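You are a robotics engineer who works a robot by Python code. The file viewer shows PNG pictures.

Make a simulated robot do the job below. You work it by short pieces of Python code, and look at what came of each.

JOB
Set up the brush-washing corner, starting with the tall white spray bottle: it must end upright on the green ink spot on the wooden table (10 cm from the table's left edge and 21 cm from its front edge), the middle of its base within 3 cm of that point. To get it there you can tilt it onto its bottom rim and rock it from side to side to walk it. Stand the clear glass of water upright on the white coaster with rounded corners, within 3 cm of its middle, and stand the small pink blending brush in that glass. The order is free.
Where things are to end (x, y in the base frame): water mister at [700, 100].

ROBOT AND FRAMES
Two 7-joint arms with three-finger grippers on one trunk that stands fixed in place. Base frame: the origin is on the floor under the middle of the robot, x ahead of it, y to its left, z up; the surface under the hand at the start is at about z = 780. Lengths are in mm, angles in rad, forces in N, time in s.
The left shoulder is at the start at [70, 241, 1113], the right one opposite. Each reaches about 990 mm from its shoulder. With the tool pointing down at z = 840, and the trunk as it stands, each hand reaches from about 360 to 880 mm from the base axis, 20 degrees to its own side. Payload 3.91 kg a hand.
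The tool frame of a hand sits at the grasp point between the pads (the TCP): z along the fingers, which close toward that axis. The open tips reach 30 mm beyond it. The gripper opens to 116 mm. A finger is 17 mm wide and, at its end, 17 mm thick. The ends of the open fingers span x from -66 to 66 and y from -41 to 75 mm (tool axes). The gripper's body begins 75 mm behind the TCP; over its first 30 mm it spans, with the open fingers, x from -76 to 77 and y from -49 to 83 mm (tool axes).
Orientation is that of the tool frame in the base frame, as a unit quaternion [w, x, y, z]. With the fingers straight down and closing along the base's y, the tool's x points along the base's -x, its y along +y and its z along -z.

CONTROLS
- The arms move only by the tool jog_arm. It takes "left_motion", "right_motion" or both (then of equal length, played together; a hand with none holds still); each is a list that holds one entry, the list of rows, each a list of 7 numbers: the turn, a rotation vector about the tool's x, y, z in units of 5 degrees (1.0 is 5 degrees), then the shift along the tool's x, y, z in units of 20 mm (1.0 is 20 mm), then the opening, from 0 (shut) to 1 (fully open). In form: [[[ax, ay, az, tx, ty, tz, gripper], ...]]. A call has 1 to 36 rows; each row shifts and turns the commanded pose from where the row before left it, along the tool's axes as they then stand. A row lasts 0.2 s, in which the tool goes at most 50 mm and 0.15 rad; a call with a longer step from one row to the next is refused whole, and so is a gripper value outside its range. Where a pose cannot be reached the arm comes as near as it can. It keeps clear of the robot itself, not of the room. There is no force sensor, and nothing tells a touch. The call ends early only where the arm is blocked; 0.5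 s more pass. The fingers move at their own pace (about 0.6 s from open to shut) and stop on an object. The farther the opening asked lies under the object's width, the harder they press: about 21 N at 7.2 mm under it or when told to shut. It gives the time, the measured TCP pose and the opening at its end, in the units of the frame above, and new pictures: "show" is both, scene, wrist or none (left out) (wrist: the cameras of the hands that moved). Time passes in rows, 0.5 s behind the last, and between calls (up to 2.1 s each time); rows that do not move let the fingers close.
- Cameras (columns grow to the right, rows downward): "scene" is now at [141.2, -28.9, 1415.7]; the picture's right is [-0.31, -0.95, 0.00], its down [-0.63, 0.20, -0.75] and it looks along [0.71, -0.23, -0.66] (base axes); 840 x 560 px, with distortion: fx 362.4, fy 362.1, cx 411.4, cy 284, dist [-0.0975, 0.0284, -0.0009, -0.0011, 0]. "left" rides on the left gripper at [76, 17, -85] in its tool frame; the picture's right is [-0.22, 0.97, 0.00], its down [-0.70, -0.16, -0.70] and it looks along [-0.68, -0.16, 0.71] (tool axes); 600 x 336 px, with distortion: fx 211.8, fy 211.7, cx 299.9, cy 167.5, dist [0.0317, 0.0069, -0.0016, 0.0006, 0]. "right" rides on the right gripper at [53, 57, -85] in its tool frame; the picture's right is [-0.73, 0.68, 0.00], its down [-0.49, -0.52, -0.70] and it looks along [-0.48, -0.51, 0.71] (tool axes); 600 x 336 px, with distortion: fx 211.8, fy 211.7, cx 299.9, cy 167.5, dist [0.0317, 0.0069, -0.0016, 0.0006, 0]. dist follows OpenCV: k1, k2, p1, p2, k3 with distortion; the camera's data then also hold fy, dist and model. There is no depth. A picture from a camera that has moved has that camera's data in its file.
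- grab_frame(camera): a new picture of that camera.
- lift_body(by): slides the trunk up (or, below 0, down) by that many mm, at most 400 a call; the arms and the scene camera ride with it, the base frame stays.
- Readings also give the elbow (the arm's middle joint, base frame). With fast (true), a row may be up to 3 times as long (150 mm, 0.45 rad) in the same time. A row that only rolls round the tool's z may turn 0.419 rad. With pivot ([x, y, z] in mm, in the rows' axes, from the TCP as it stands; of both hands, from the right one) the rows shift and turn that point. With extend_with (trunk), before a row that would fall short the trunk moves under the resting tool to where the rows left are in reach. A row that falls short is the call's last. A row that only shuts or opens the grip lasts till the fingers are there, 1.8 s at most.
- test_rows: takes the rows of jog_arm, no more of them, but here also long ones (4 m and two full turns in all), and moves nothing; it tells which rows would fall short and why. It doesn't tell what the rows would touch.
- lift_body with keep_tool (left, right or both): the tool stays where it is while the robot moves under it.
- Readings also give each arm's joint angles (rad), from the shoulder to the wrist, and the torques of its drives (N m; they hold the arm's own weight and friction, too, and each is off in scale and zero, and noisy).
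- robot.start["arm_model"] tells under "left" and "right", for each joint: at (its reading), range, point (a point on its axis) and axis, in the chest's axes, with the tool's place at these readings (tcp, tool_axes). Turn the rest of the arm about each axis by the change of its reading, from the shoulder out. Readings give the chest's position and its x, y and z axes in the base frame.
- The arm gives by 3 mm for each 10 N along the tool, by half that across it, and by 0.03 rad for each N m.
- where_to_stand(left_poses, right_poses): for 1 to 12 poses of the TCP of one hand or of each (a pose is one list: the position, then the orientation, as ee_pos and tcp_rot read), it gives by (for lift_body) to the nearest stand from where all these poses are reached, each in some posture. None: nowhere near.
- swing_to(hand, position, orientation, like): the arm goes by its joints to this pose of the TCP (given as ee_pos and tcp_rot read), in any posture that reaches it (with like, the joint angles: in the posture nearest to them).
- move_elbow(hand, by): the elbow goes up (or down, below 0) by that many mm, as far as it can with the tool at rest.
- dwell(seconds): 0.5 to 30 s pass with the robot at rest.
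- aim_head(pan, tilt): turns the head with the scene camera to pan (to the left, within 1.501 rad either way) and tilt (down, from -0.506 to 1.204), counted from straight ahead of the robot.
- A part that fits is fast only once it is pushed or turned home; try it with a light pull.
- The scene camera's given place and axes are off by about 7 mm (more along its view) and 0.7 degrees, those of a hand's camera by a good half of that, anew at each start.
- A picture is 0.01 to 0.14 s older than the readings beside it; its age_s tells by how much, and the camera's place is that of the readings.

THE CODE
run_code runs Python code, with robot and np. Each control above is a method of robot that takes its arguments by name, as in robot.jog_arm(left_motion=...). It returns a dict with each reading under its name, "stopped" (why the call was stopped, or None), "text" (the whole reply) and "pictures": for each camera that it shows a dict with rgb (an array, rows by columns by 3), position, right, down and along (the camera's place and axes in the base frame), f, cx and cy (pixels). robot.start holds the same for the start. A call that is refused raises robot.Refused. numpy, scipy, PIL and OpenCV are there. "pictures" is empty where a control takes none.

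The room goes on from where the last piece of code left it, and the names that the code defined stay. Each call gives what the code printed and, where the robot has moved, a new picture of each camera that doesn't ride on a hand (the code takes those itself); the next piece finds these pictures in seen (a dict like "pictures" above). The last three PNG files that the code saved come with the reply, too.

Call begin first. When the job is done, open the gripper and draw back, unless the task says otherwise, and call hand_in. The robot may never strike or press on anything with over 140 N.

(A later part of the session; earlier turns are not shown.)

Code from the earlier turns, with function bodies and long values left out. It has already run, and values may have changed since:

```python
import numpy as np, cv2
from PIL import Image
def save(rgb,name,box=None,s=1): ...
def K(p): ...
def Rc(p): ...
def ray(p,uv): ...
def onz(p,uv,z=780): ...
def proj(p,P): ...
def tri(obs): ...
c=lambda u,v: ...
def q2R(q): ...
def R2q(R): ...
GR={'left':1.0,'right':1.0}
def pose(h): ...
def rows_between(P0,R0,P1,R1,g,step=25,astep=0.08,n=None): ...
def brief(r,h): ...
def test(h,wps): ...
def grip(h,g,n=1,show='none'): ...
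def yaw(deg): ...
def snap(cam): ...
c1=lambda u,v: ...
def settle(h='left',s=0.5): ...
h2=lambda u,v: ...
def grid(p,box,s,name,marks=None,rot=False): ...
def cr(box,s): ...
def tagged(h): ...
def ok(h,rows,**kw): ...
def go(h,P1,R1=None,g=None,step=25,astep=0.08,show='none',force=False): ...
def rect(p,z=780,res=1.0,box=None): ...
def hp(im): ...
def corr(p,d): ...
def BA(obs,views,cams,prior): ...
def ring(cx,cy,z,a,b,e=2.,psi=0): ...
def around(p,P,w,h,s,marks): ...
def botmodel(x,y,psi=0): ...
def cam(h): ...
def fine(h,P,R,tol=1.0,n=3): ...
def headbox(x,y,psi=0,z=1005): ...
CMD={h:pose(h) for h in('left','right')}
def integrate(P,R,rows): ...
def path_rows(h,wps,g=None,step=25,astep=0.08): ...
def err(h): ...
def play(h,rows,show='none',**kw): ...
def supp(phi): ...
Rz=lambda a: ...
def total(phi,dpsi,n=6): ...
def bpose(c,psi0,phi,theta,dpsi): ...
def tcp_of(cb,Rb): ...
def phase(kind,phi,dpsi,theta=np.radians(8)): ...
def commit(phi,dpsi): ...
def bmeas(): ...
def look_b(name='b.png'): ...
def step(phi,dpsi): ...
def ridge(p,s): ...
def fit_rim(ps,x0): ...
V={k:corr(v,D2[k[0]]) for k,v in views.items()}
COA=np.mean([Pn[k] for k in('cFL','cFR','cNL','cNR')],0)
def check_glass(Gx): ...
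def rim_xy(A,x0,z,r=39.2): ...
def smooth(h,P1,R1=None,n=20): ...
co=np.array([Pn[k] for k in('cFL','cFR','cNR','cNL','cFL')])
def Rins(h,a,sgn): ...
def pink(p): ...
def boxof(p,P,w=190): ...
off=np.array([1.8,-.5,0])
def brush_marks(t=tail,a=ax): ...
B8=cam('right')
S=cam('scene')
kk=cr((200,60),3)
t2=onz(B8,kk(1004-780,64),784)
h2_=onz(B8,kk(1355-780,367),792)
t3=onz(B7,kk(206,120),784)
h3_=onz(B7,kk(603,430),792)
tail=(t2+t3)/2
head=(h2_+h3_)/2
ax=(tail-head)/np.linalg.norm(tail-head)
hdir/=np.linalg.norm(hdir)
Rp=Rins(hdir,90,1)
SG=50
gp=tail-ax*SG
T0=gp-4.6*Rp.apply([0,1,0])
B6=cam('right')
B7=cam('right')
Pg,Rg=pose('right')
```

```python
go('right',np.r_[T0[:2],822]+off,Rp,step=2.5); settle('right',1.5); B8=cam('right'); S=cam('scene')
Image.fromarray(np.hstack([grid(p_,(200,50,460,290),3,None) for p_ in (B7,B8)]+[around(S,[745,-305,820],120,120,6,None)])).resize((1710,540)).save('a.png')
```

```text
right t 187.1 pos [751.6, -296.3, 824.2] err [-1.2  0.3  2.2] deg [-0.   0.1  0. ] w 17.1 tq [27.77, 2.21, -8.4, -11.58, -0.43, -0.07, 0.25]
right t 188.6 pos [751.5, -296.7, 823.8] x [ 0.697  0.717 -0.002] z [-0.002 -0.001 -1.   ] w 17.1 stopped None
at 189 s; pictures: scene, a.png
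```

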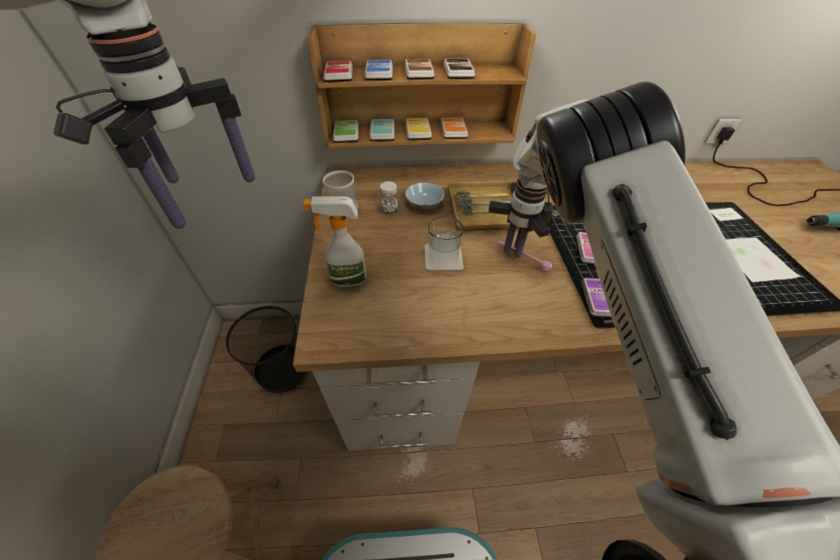

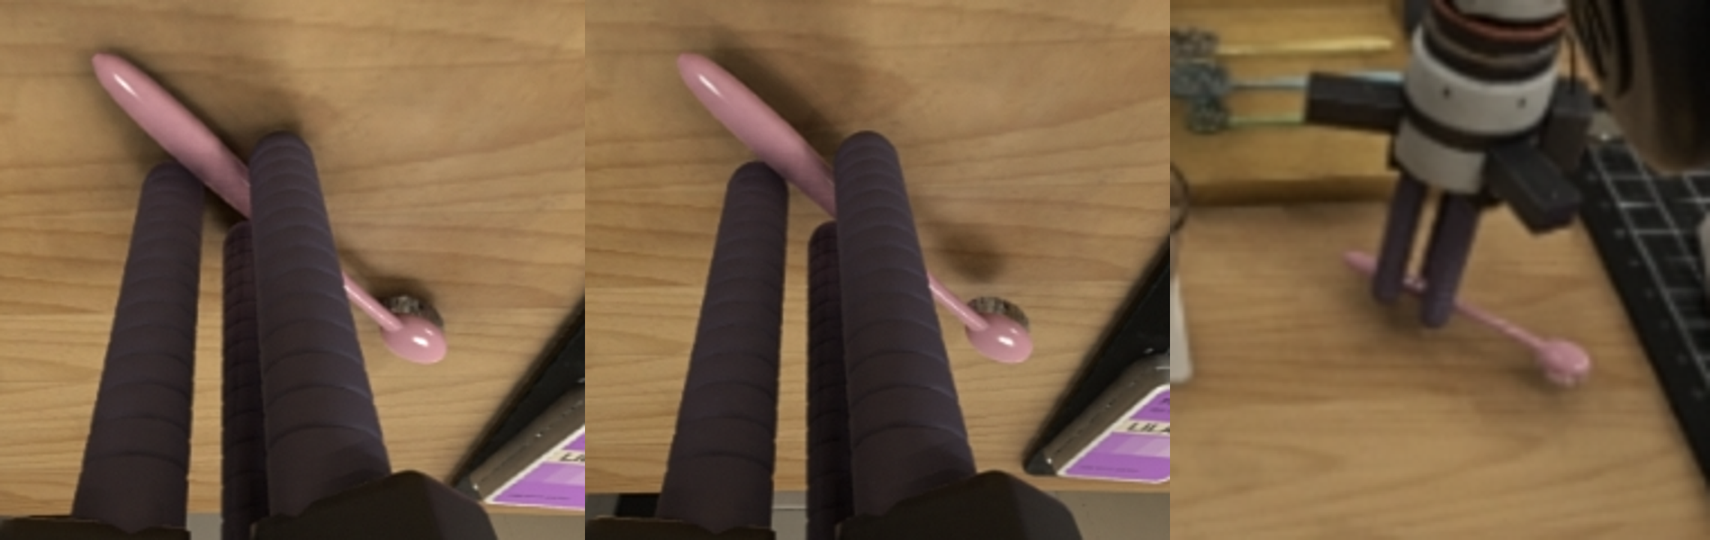

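```python
tail_t=Rg.inv().apply(tail-Pg); tip_t=Rg.inv().apply(tail-ax*150.5-Pg); print(tail_t,tip_t)
GC=np.array([758.7,-125.6,0])
Ri=Rins(hdir,18,1)
def tcp_for(tipw,R): return tipw-R.apply(tip_t)
def tipw(x,z): return GC+hdir*x+[0,0,z]
def clear(P,R,w):
    rr=w/2+8.5; rim=ring(GC[0],GC[1],874.5,39,39); out=[]
    for a in (90,-30,210):
        pts=np.array([P+R.apply([rr*np.cos(np.radians(a)),rr*np.sin(np.radians(a)),z]) for z in np.arange(-75,21.6,2)])
        out.append(np.linalg.norm(pts[:,None]-rim[None],axis=2).min()-8.5-1.2)
    return np.array(out)
for z in (800,795,790):
    P=tcp_for(tipw(-12,z),Ri); print(z,P,clear(P,Ri,17),clear(P,Ri,27))
W=[([751,-296,900],Rp),([735,-270,960],Rins(hdir,55,1)),([730,-240,1005],Ri),(tcp_for(tipw(-12,905),Ri),Ri),(tcp_for(tipw(-12,795),Ri),Ri)]
test('right',W)
smooth('right',*W[0],n=10); smooth('right',*W[1],n=12); r=smooth('right',*W[2],n=12); print(r['right_elbow'],r['right_joint angles'])
def bmarks():
    P,R=pose('right'); return [np.array([P+R.apply(tail_t),P+R.apply(tip_t)]),ring(GC[0],GC[1],874.5,39,39)]
A=cam('right'); grid(A,(0,0,600,336),2,'a.png',bmarks());
```

```text
[49.5  4.2 24.6] [-100.7    4.6   15.4]
800 [ 758.5 -119.2  900.5] [13.  24.6  6.5] [11.8 28.3  5.2]
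795 [ 758.5 -119.2  895.5] [ 8.9 19.8  5.5] [ 7.4 23.3  3.6]
790 [ 758.5 -119.2  890.5] [ 5.3 14.9  3.5] [ 3.4 18.4 -1. ]
every row is in reach
right t 191.0 pos [751.6, -295.3, 901.0] err [0.6 0.7 1. ] deg [-0.   0.1  0. ] w 17.1 tq [26.35, 1.5, -8.36, -11.93, -0.23, -0.08, 0.34]
right t 193.7 pos [734.1, -270.0, 961.5] err [-0.9  0.   1.5] deg [-0.1  0.2  0.1] w 17.1 tq [21.92, -4.69, -1.09, -11.87, 0.22, 0.01, 0.24]
right t 197.2 pos [727.7, -239.7, 1006.2] err [-2.3  0.3  1.2] deg [ 0.  -0.1  0. ] w 17.1 tq [19.84, -11.56, 12.17, -6.77, 0.17, -0.76, 0.21]
[269.6, -491.8, 1299.0] [2.435, 0.775, 0.244, 1.78, 1.37, -0.562, 0.864]
at 197 s; pictures: scene, a.png
```

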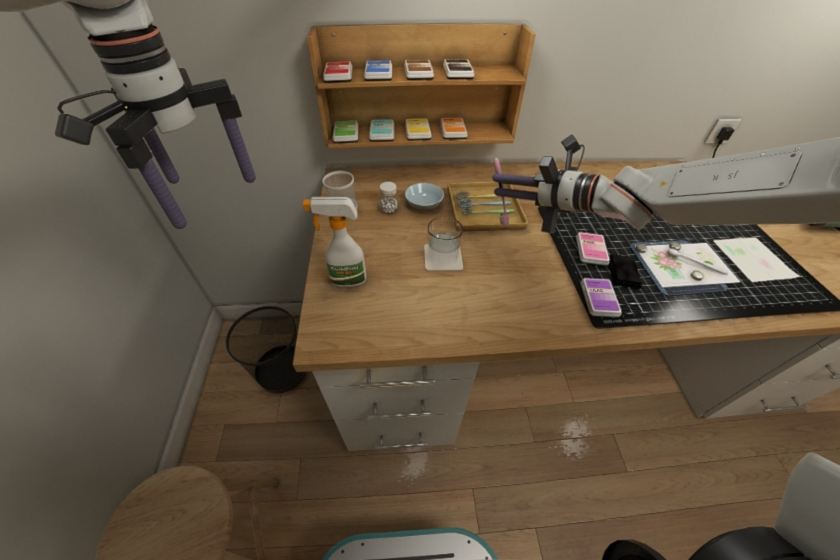

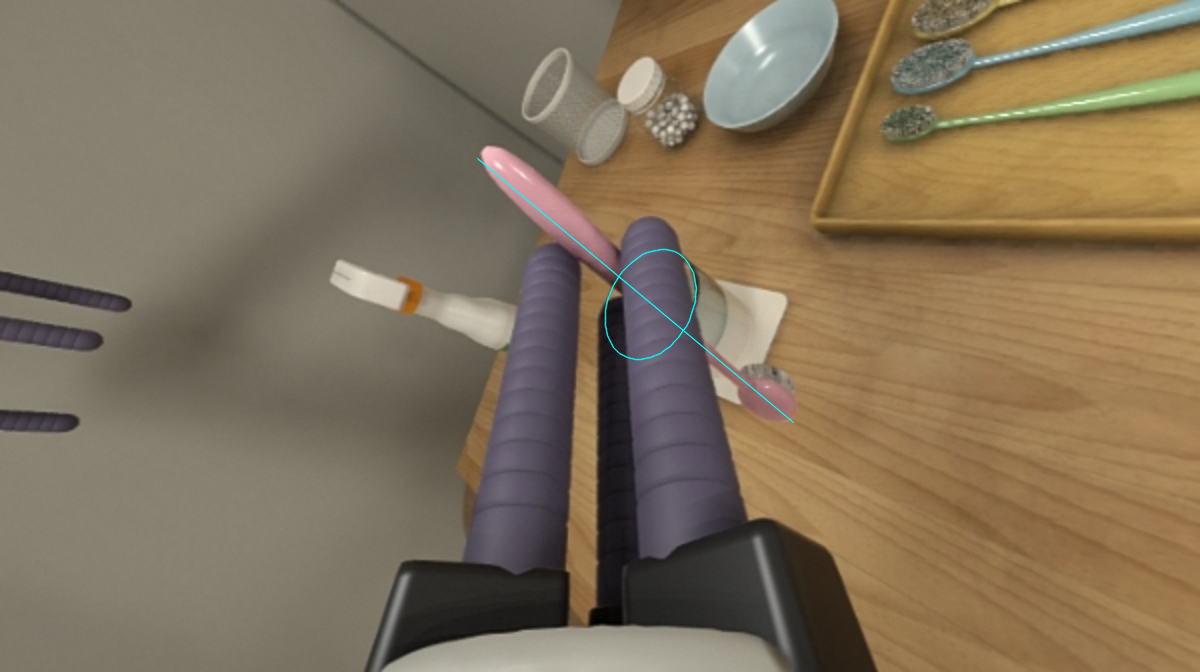

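```python
yt=Ri.apply([0,1,0])
for x in (-12,-15,-18):
    for y in (0,4,8):
        P=tcp_for(tipw(x,793)+yt*y,Ri); print(x,y,clear(P,Ri,17),clear(P,Ri,27))
go('left',[570,100,1110],yaw(-28)); go('left',[595,-5,1050],yaw(-28),step=18)
off2=np.array([1.5,0,-1.])
def ins(z,x=-15,y=3): return tcp_for(tipw(x,z)+yt*y,Ri)+off2
smooth('right',ins(900),Ri,n=14); settle('right')
def three(name='a.png'):
    A=cam('right'); S=cam('scene'); Lc=cam('left'); M=bmarks()
    Image.fromarray(np.hstack([around(Lc,[758,-126,870],150,150,5,M),grid(A,(260,110,447,297),4,None,M)[:748].repeat(1,0) if False else np.pad(grid(A,(260,110,447,297),4,None,M),((0,2),(0,0),(0,0)))])).save(name)
    return A,S,Lc
A,S,Lc=three(); print(fit_rim([Lc,S],[758.7,-125.6,874.5,39]))
```

```text
-12 0 [ 7.4 17.8  5.6] [ 5.8 21.4  1.7]
-12 4 [ 6.1 18.3  6.8] [ 4.5 21.7  2.3]
-12 8 [ 4.7 18.5  7. ] [ 3.4 21.9  2.6]
-15 0 [ 9.3 18.6  5.4] [ 7.2 21.9  0.8]
-15 4 [ 7.7 19.2  5.8] [ 5.6 22.4  1.4]
-15 8 [ 6.  19.7  6.1] [ 4.1 22.8  1.8]
-18 0 [11.2 19.7  4.5] [ 8.9 22.6 -0.1]
-18 4 [ 9.4 20.5  4.9] [ 6.9 23.2  0.5]
-18 8 [ 7.4 21.   5.2] [ 5.  23.8  0.8]
left t 199.1 pos [569.3, 99.4, 1112.1] err [-0.7 -0.6  2.1] deg [-0.1  0.  -0.2] w 116.1 tq [24.04, 2.04, 6.48, -9.66, -0.12, 0.15, -0.04]
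left t 201.0 pos [595.3, -6.8, 1049.0] err [ 0.3 -1.8 -1. ] deg [0.1 0.1 0.2] w 116.1 tq [27.42, 5.26, 5.96, -8.79, -0.1, 0.0, -0.07]
right t 203.9 pos [757.7, -123.3, 1001.7] err [-2.4  0.1  2.2] deg [0.  0.  0.2] w 17.1 tq [21.72, -4.36, 13.32, -6.51, -0.01, -1.0, 0.26]
right t 204.4 pos [757.6, -123.6, 1001.7] x [0.216 0.221 0.951] z [ 0.659  0.685 -0.309] w 17.1 stopped None
[ 754.7 -125.1  876.4   38.6]
at 204 s; pictures: scene, a.png
```

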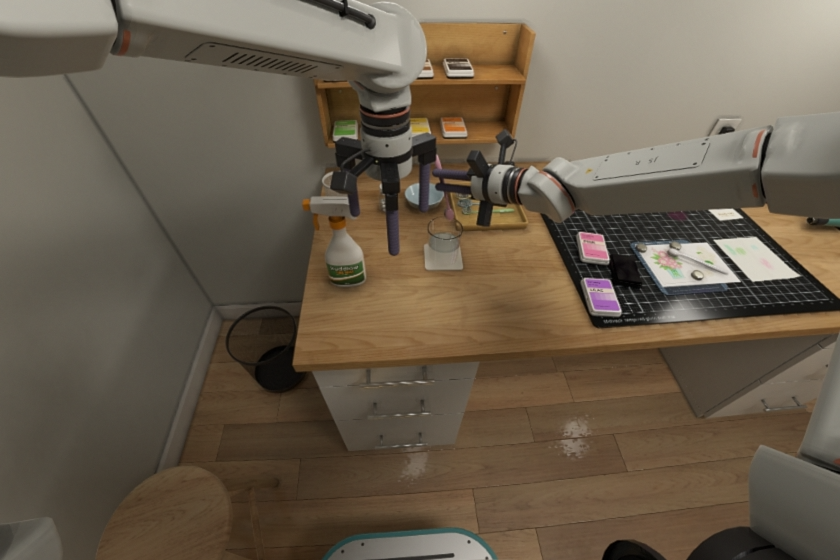

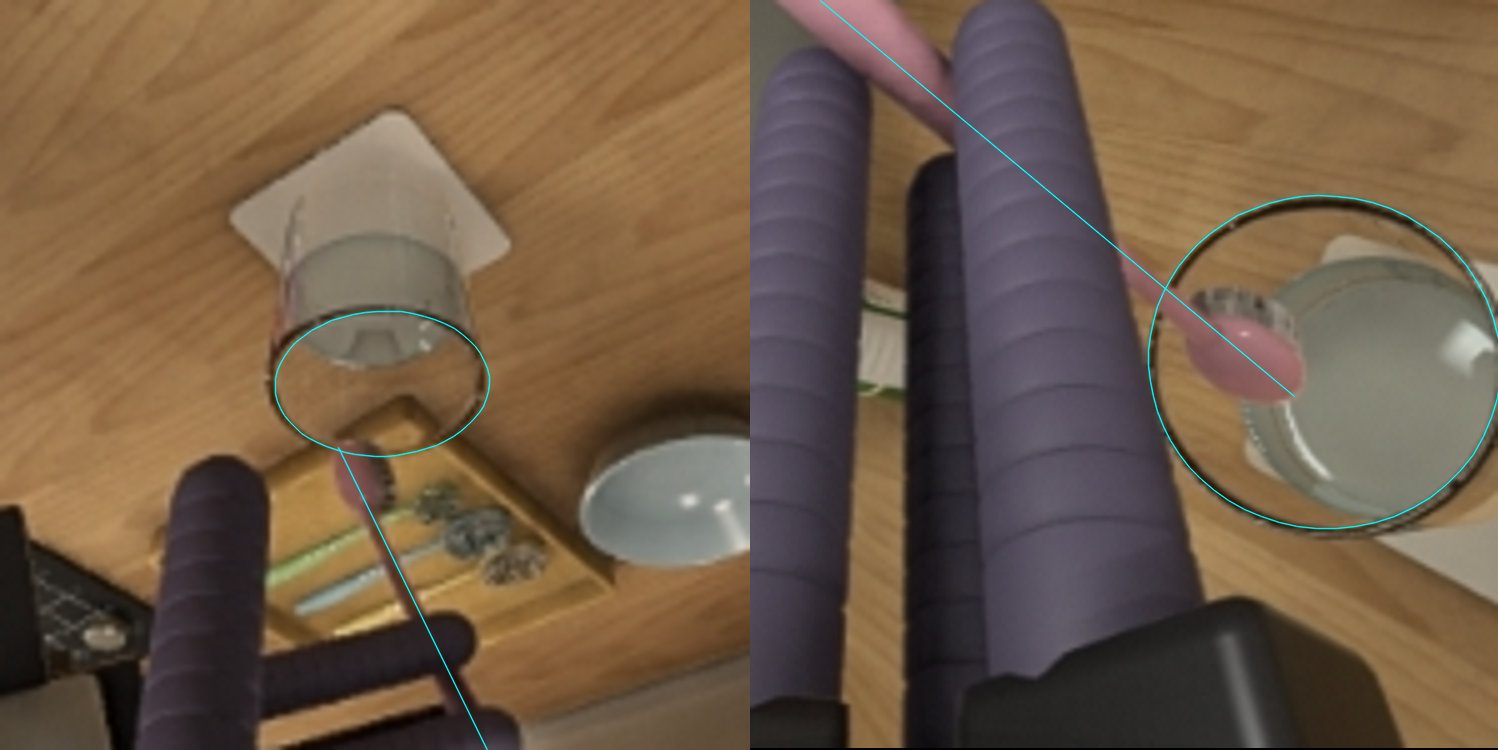

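```python
for a in (21,24,27):
    R_=Rins(hdir,a,1)
    for x in (-16,-20,-23):
        P=tcp_for(tipw(x,793)+yt*2,R_); print(a,x,clear(P,R_,17),clear(P,R_,27))
Ri=Rins(hdir,23,1); GC=np.array([757.8,-126.0,0])
smooth('right',ins(865,-17,2),Ri,n=8); three('b.png')
smooth('right',ins(812,-20,2),Ri,n=12); settle('right'); A,S,Lc=three()
P,R=pose('right'); print('tip',P+R.apply(tip_t),clear(P,R,17))
```

```text
21 -16 [ 4.8 15.4  6.8] [ 3.1 18.9  3.1]
21 -20 [ 7.2 16.6  6.4] [ 5.  19.6  1.7]
21 -23 [ 9.2 17.8  5.3] [ 6.5 20.5  0.7]
24 -16 [ 0.4 12.1  3.9] [-0.9 16.   5.7]
24 -20 [ 2.7 12.6  7.3] [ 0.9 16.1  4.1]
24 -23 [ 4.7 13.4  7.6] [ 2.4 16.5  2.9]
27 -16 [-3.8  9.5  1.9] [-3.9 13.9  5.2]
27 -20 [-1.9  9.2  4.9] [-3.3 13.1  6.6]
27 -23 [-0.1  9.4  7.3] [-2.  13.   5.3]
right t 206.3 pos [759.9, -119.8, 965.5] err [-3.2 -1.5  2.8] deg [ 0.1 -0.2  0.1] w 17.1 tq [22.02, -3.99, 12.69, -6.54, -0.06, -0.97, 0.25]
right t 209.0 pos [758.0, -120.9, 911.5] err [-3.1 -0.4  1.8] deg [ 0.1 -0.2 -0. ] w 17.1 tq [23.2, -4.13, 12.0, -6.2, -0.1, -1.07, 0.23]
right t 209.5 pos [758.0, -121.0, 911.6] x [0.27  0.278 0.922] z [ 0.643  0.661 -0.387] w 17.1 stopped None
tip [ 744.1 -142.   812.8] [21.8 33.6 14. ]
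at 210 s; pictures: scene, b.png, a.png
```

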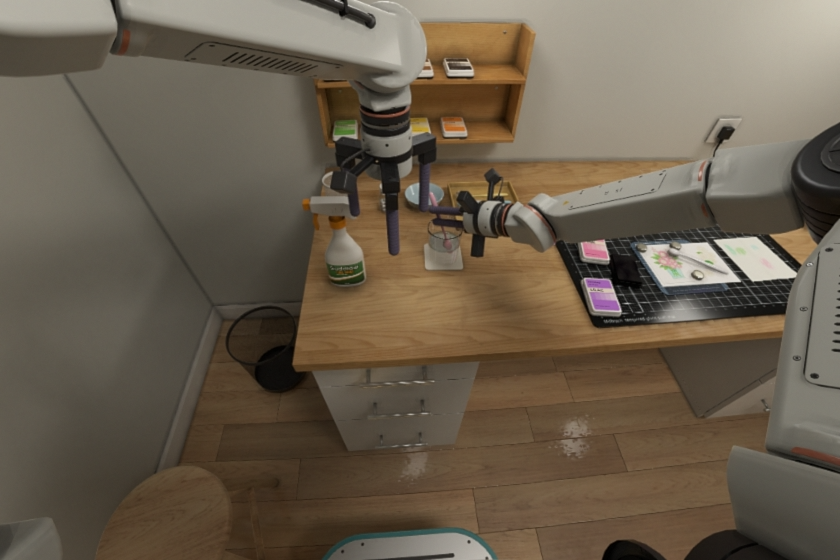

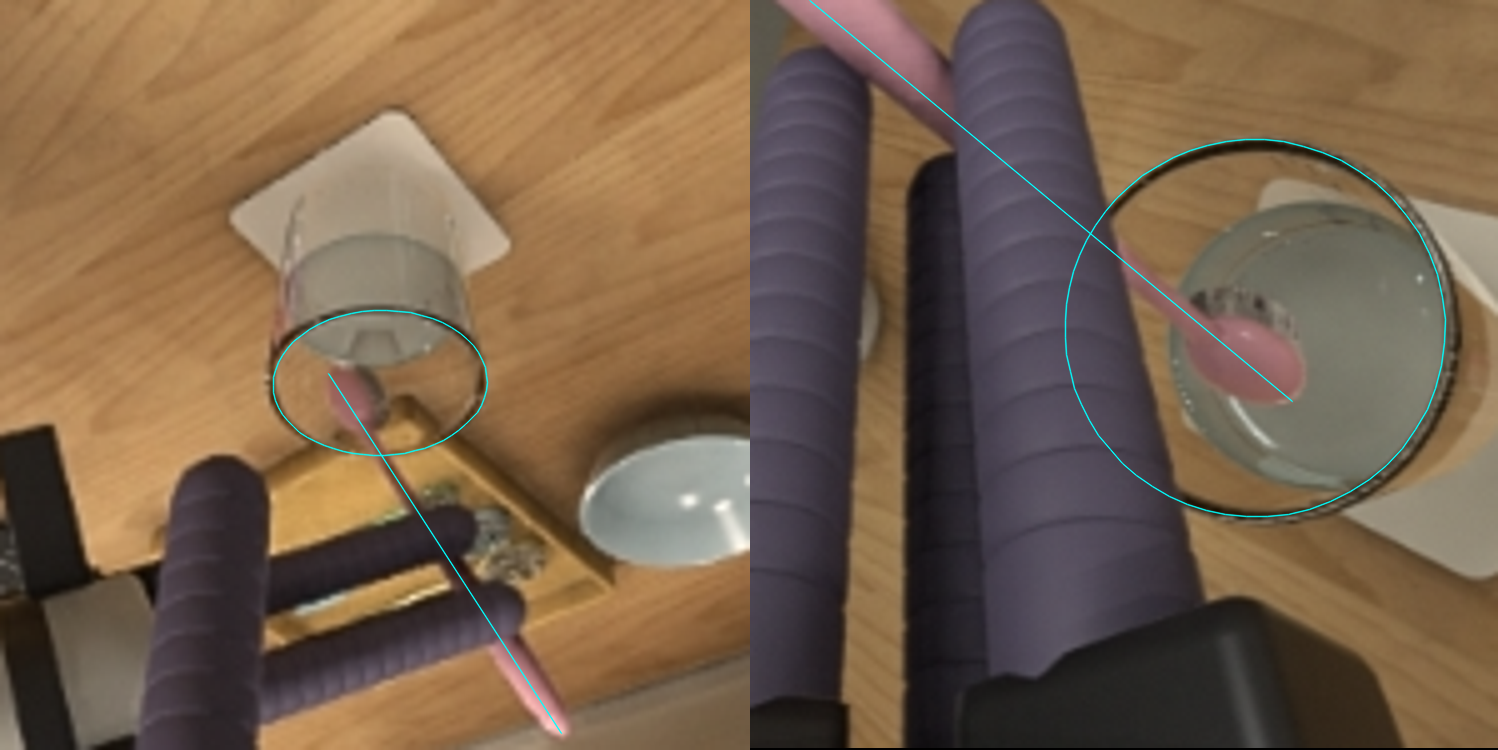

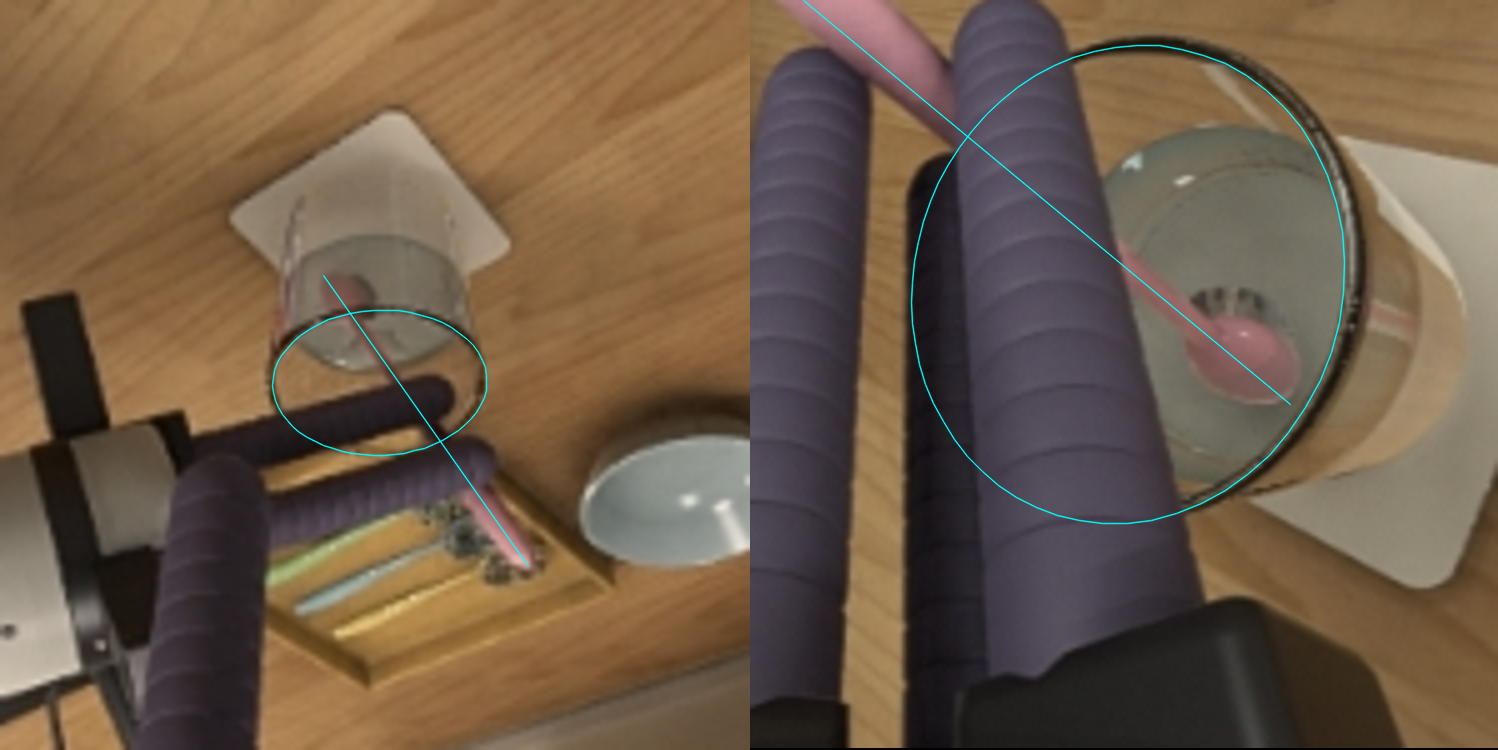

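```python
A_ref=A
Ri=Rins(hdir,21.5,1); off2=np.array([2.8,.4,-1.8])
for z in (803,798,795):
    go('right',ins(z,-19,2),Ri,step=3,astep=.02); P,R=pose('right'); print('tip',P+R.apply(tip_t),clear(P,R,17),clear(P,R,25))
settle('right'); A,S,Lc=three()
```

```text
right t 210.8 pos [759.5, -121.9, 902.6] err [-1.7 -0.7  2.1] deg [ 0.1 -0.1 -0. ] w 17.1 tq [22.54, -4.5, 12.24, -5.56, -0.17, -1.13, 0.17]
tip [ 747.1 -141.1  803.2] [13.4 25.4  9.6] [12.4 28.2  8.8]
right t 211.4 pos [758.7, -119.6, 898.5] err [-2.5  1.6  3. ] deg [ 0.1 -0.1 -0. ] w 17.1 tq [22.98, -3.31, 12.54, -4.99, -0.13, -1.2, 0.19]
tip [ 746.3 -138.8  799.1] [10.  21.   6.5] [ 8.9 23.9  6.2]
right t 211.8 pos [760.3, -121.1, 897.2] err [-0.9  0.1  4.7] deg [ 0.1 -0.1  0.1] w 17.1 tq [21.18, -3.09, 10.47, -4.71, -0.14, -0.58, 0.22]
tip [ 748.1 -140.3  797.8] [ 8.3 20.   7.4] [ 7.2 22.7  7.6]
right t 212.3 pos [760.3, -121.0, 897.1] x [0.252 0.261 0.932] z [ 0.649  0.669 -0.362] w 17.1 stopped None
at 212 s; pictures: scene, a.png
```

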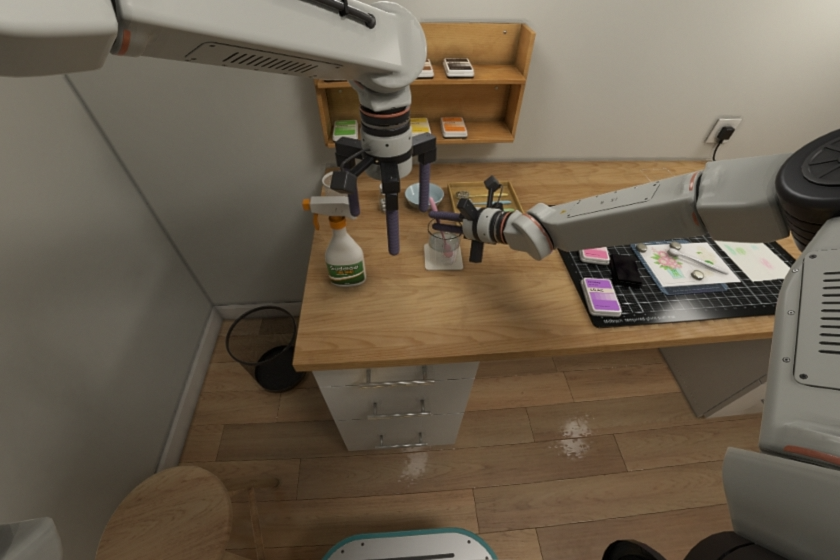

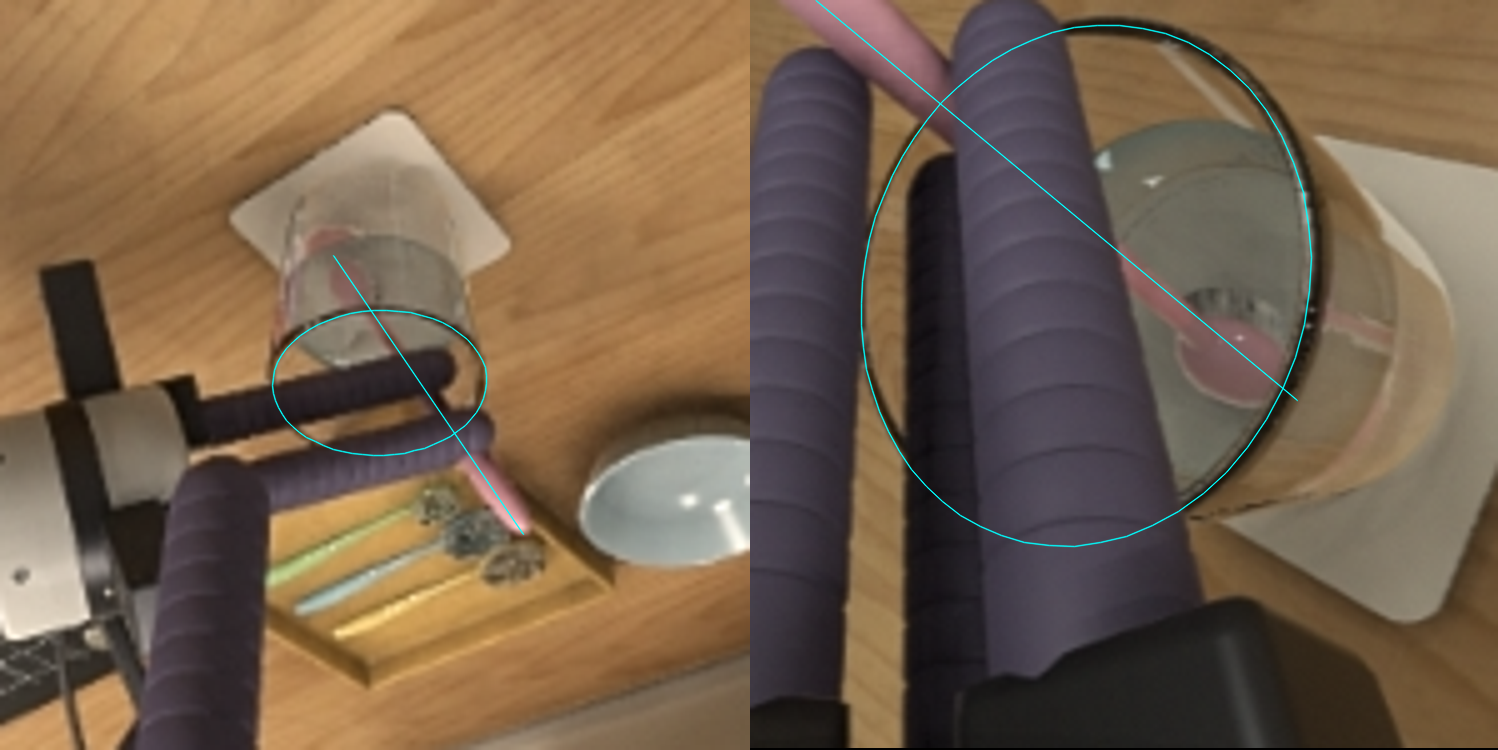

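```python
P,R=CMD['right']; go('right',P+[0,0,1.2],R)
play('right',[[0,0,0,0,0,0,g] for g in (.16,.19,.225,.225,.225)]); GR['right']=.225
settle('right',1.0); A,S,Lc=three()
```

```text
right t 212.9 pos [759.9, -120.9, 897.1] err [-1.3  0.3  3.4] deg [0.1 0.  0.1] w 17.1 tq [22.51, -3.14, 10.52, -4.3, -0.13, -0.74, 0.23]
right t 214.4 pos [759.2, -122.1, 894.5] err [-2.  -0.9  0.8] deg [-0.2  0.   0.3] w 26.6 tq [22.75, -3.64, 12.02, -5.57, -0.23, -1.07, 0.29]
right t 215.4 pos [759.3, -122.1, 894.5] x [0.257 0.266 0.929] z [ 0.646  0.668 -0.37 ] w 26.6 stopped None
at 215 s; pictures: scene, a.png
```

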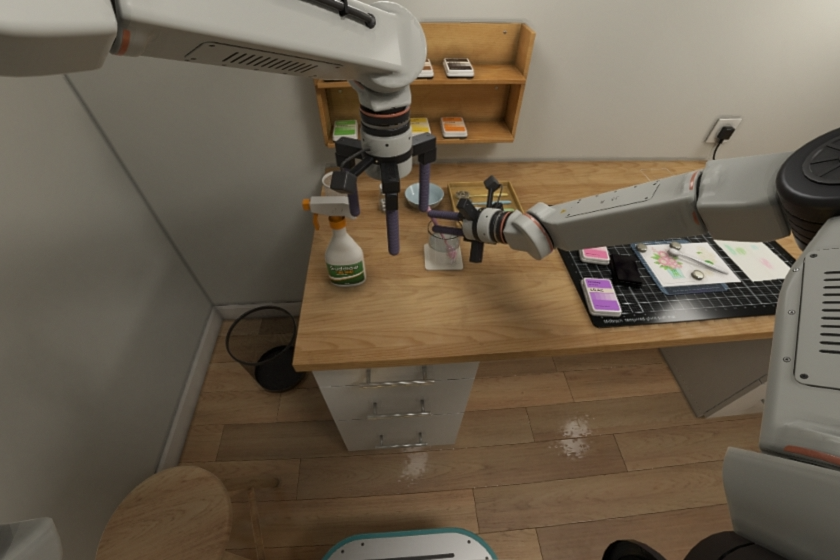

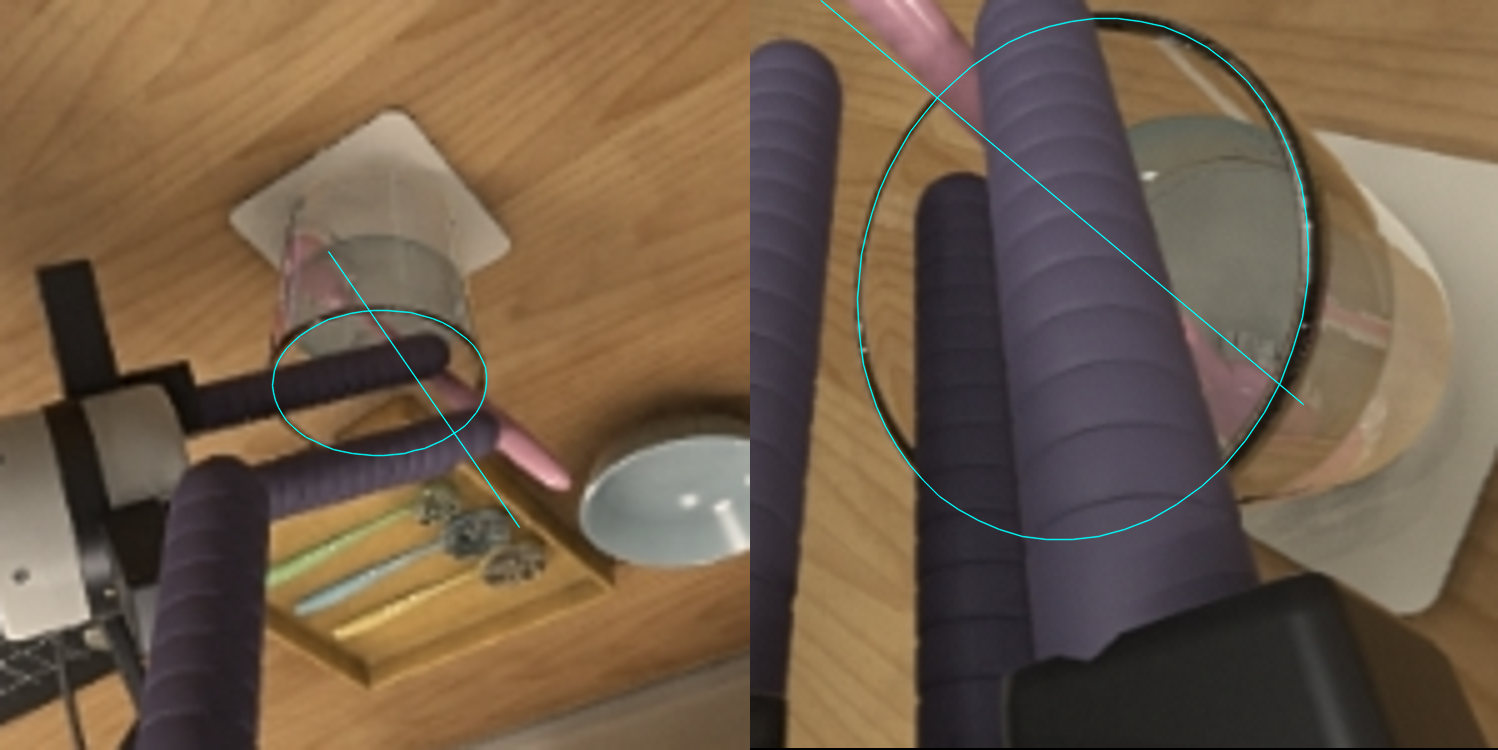

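```python
P,R=CMD['right']; zt=R.apply([0,0,1])
play('right',path_rows('right',[(P-zt*8+[0,0,4],R),(P-zt*25+[0,0,10],R)],step=4)+[])
go('right',P-zt*85+[0,0,35],R,step=10)
go('right',P-zt*130+[0,0,70],R,g=1.0,step=20); settle('right',3)
A=cam('right'); S=cam('scene'); Lc=cam('left'); M=[co]
Image.fromarray(np.hstack([around(Lc,[758,-126,850],130,130,6,M),around(S,[758,-126,850],98,98,8,M)[:780]])).save('a.png'); grid(A,(0,0,600,336),2,'b.png');
```

```text
right t 217.3 pos [742.5, -138.1, 913.5] err [-2.5 -0.2  0.6] deg [-0.2  0.2  0.3] w 26.6 tq [21.81, -4.56, 11.99, -5.09, -0.25, -1.08, 0.32]
right t 219.3 pos [703.3, -178.5, 960.9] err [-2.8 -0.6  1. ] deg [-0.2  0.1  0.1] w 26.6 tq [19.13, -9.7, 12.75, -5.72, -0.22, -1.11, 0.25]
right t 220.7 pos [675.2, -210.3, 1012.8] err [-1.7 -2.4  1.4] deg [ 0.   0.1 -0.1] w 115.6 tq [17.3, -13.31, 11.97, -6.51, -0.02, -0.95, 0.17]
right t 223.7 pos [674.9, -210.3, 1013.1] x [0.257 0.262 0.93 ] z [ 0.649  0.666 -0.367] w 115.6 stopped None
at 224 s; pictures: scene, a.png, b.png
```

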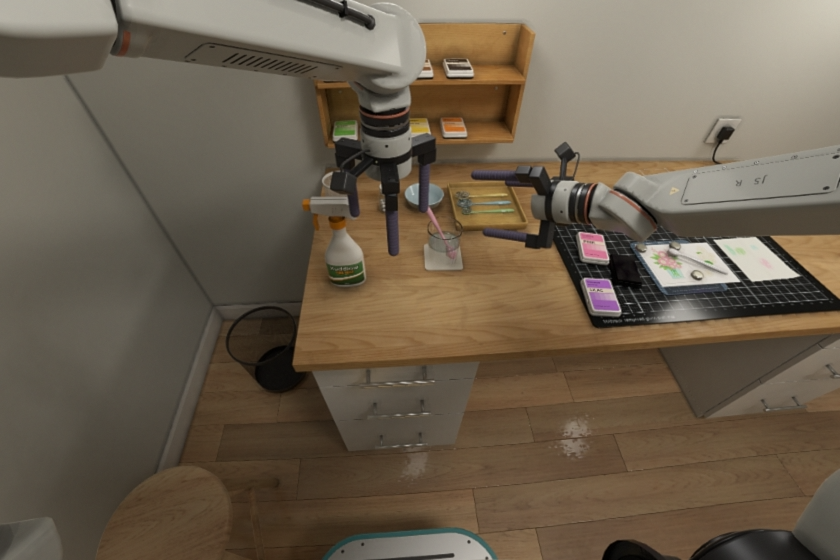

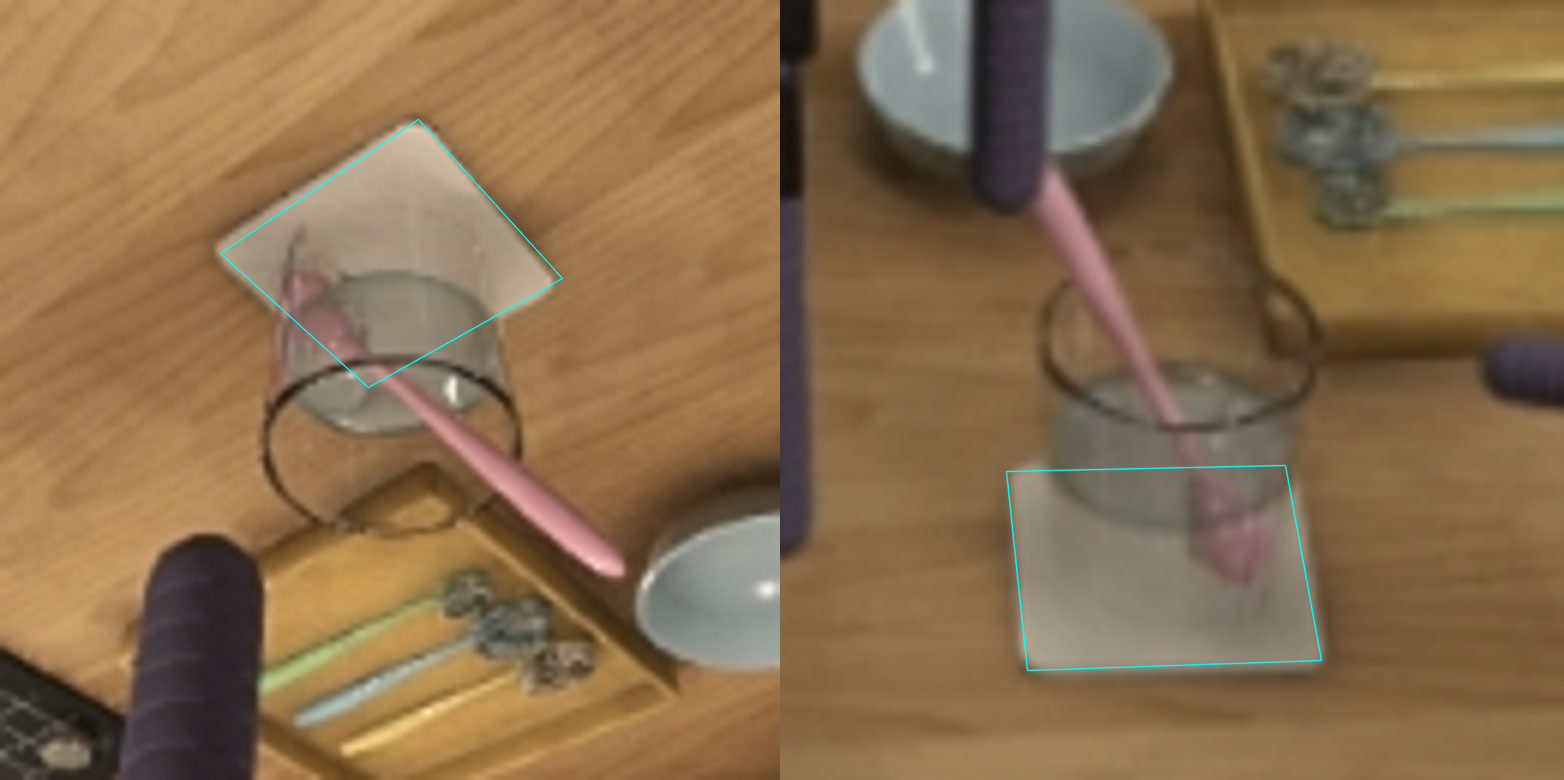

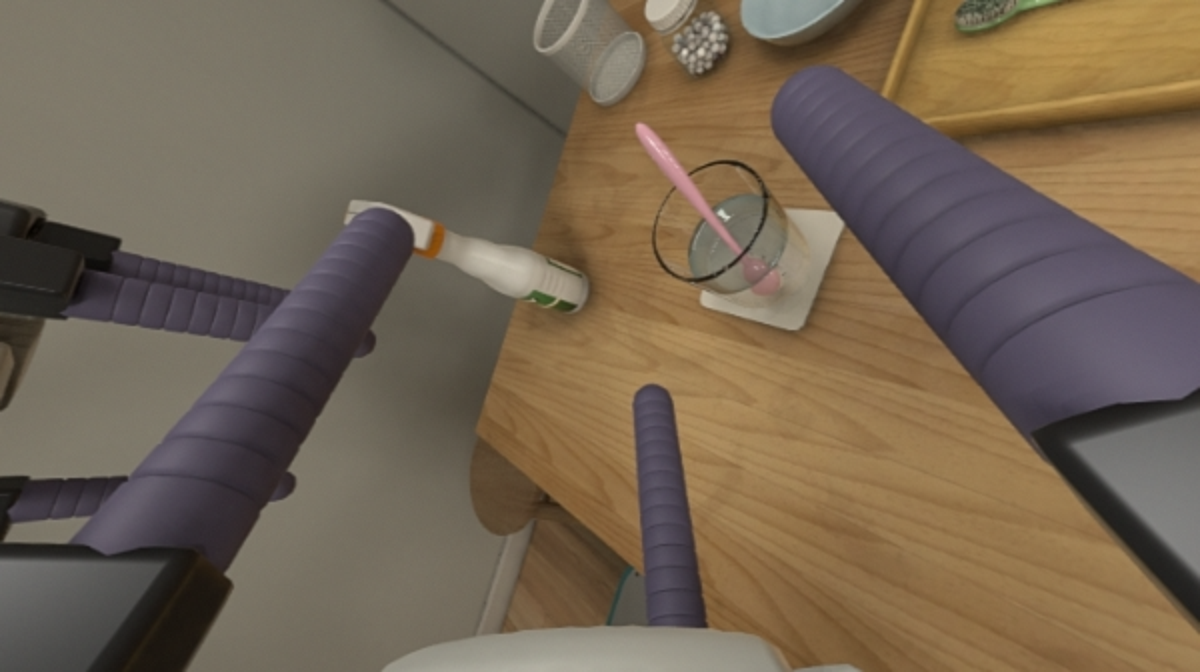

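```python
kl=cr(boxof(Lc,[758,-126,850],130),6)
tl,e=tri([(Lc,kl(622,572)),(A,h2(640,125))]); print('tail',tl,e,'lean',np.degrees(np.arccos((tl[2]-797)/150)))
Gf=fit_rim([Lc,A],[758,-126,874.5,39]); print('glass',Gf,'coaster',COA)
go('left',[570,20,1150],yaw(-28)); go('left',[560,220,1170],yaw(-30))
go('right',[620,-330,1100],Rins(hdir,40,1))
settle('right',6)
S=cam('scene'); Lc=cam('left')
a=grid(V['S1'],(280,150,840,380),3,None); b=grid(S,(280,150,840,380),3,None,botmodel(700,100)[:1])
Image.fromarray(np.vstack([a,b])).save('a.png')
grid(Lc,(150,30,450,230),4,'b.png',botmodel(700,100)[:1]+[ring(*Gf[:3],39,39)]);
```

```text
tail [806.3 -82.7 911.8] [np.float64(0.04489873918339702), np.float64(0.0448987391834255)] lean 40.08191845880366
glass [ 758.5 -126.8  873.6   39.1] coaster [ 759.  -125.8  782.8]
left t 225.2 pos [570.4, 19.4, 1151.2] err [ 0.4 -0.6  1.2] deg [-0.1 -0.1  0.2] w 116.1 tq [23.83, 3.63, 5.75, -9.43, 0.05, -0.05, 0.05]
left t 227.5 pos [557.1, 217.7, 1170.4] err [-2.9 -2.3  0.4] deg [-0.1 -0.2  0.2] w 116.1 tq [20.66, -2.58, 7.53, -9.14, 0.11, -0.06, 0.0]
right t 229.6 pos [617.9, -332.6, 1100.0] err [-2.1 -2.6 -0. ] deg [0.2 0.1 0.3] w 115.6 tq [14.26, -13.53, 4.03, -11.73, 0.4, 0.08, 0.2]
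right t 235.6 pos [617.6, -332.4, 1100.2] x [0.447 0.461 0.767] z [ 0.531  0.552 -0.642] w 115.6 stopped None
at 236 s; pictures: scene, a.png, b.png
```

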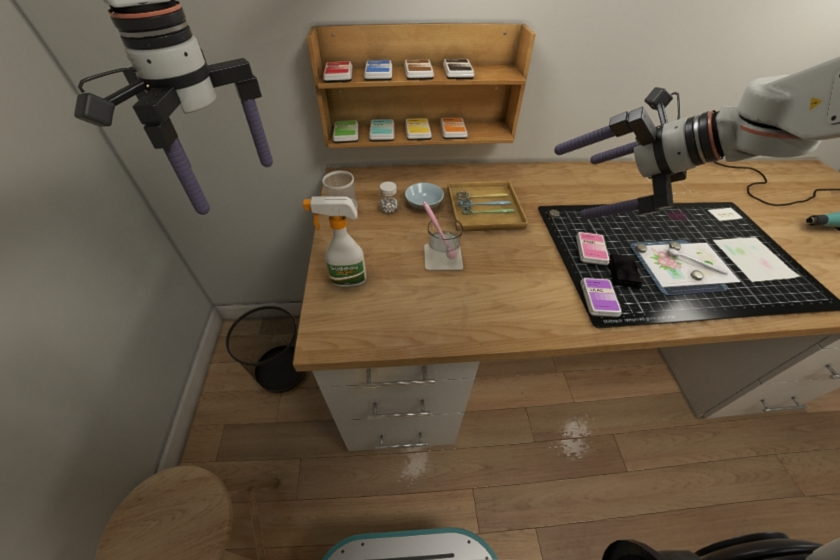

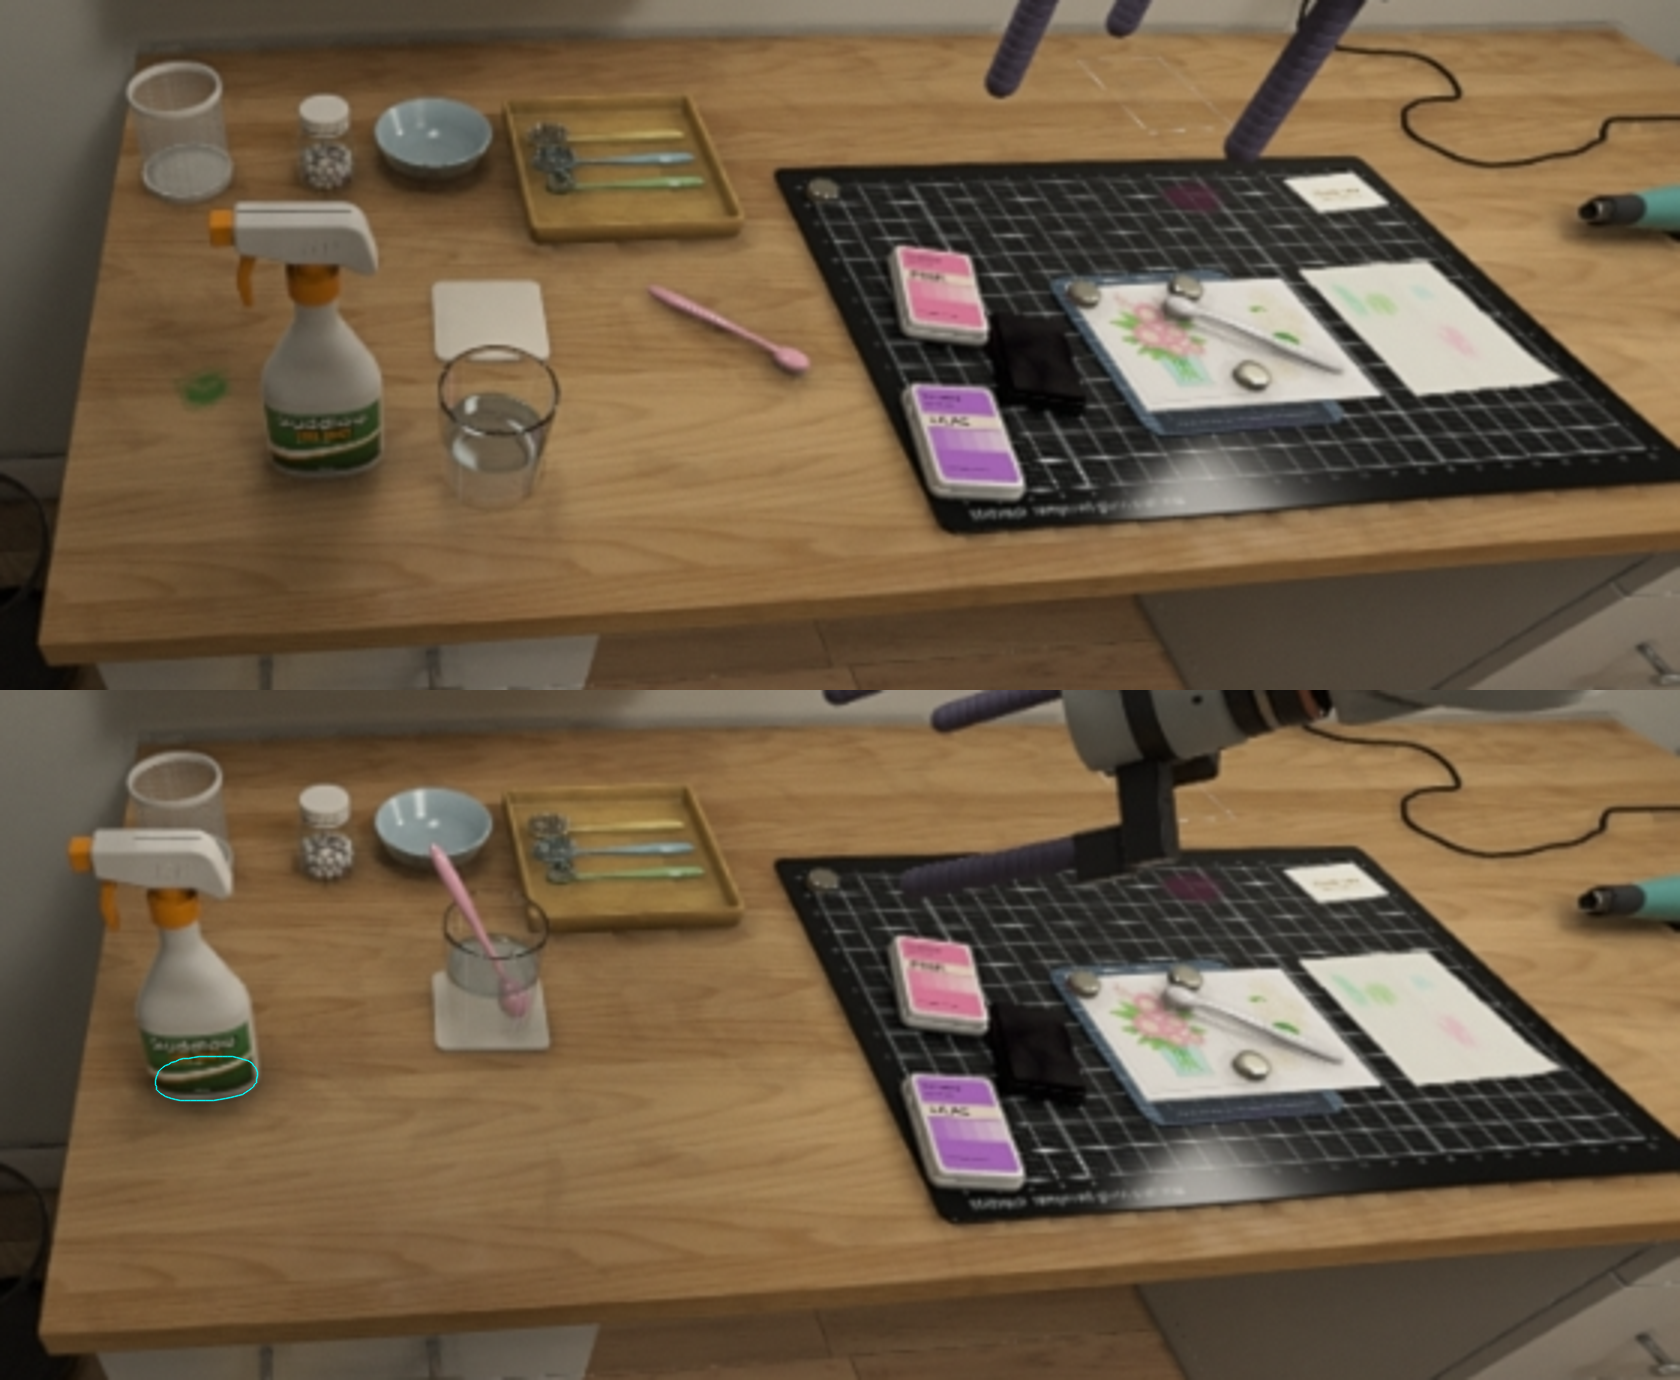

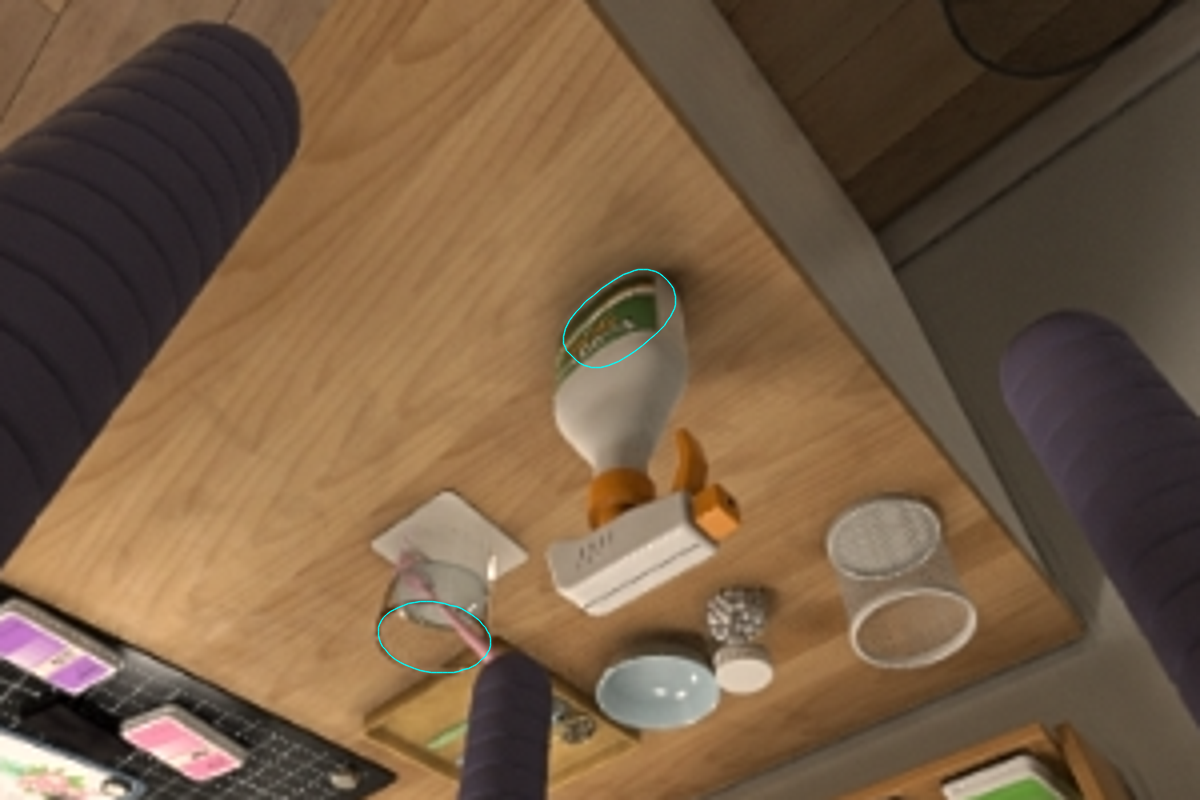

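Request:
hand_in()

```text
Handed in.
```

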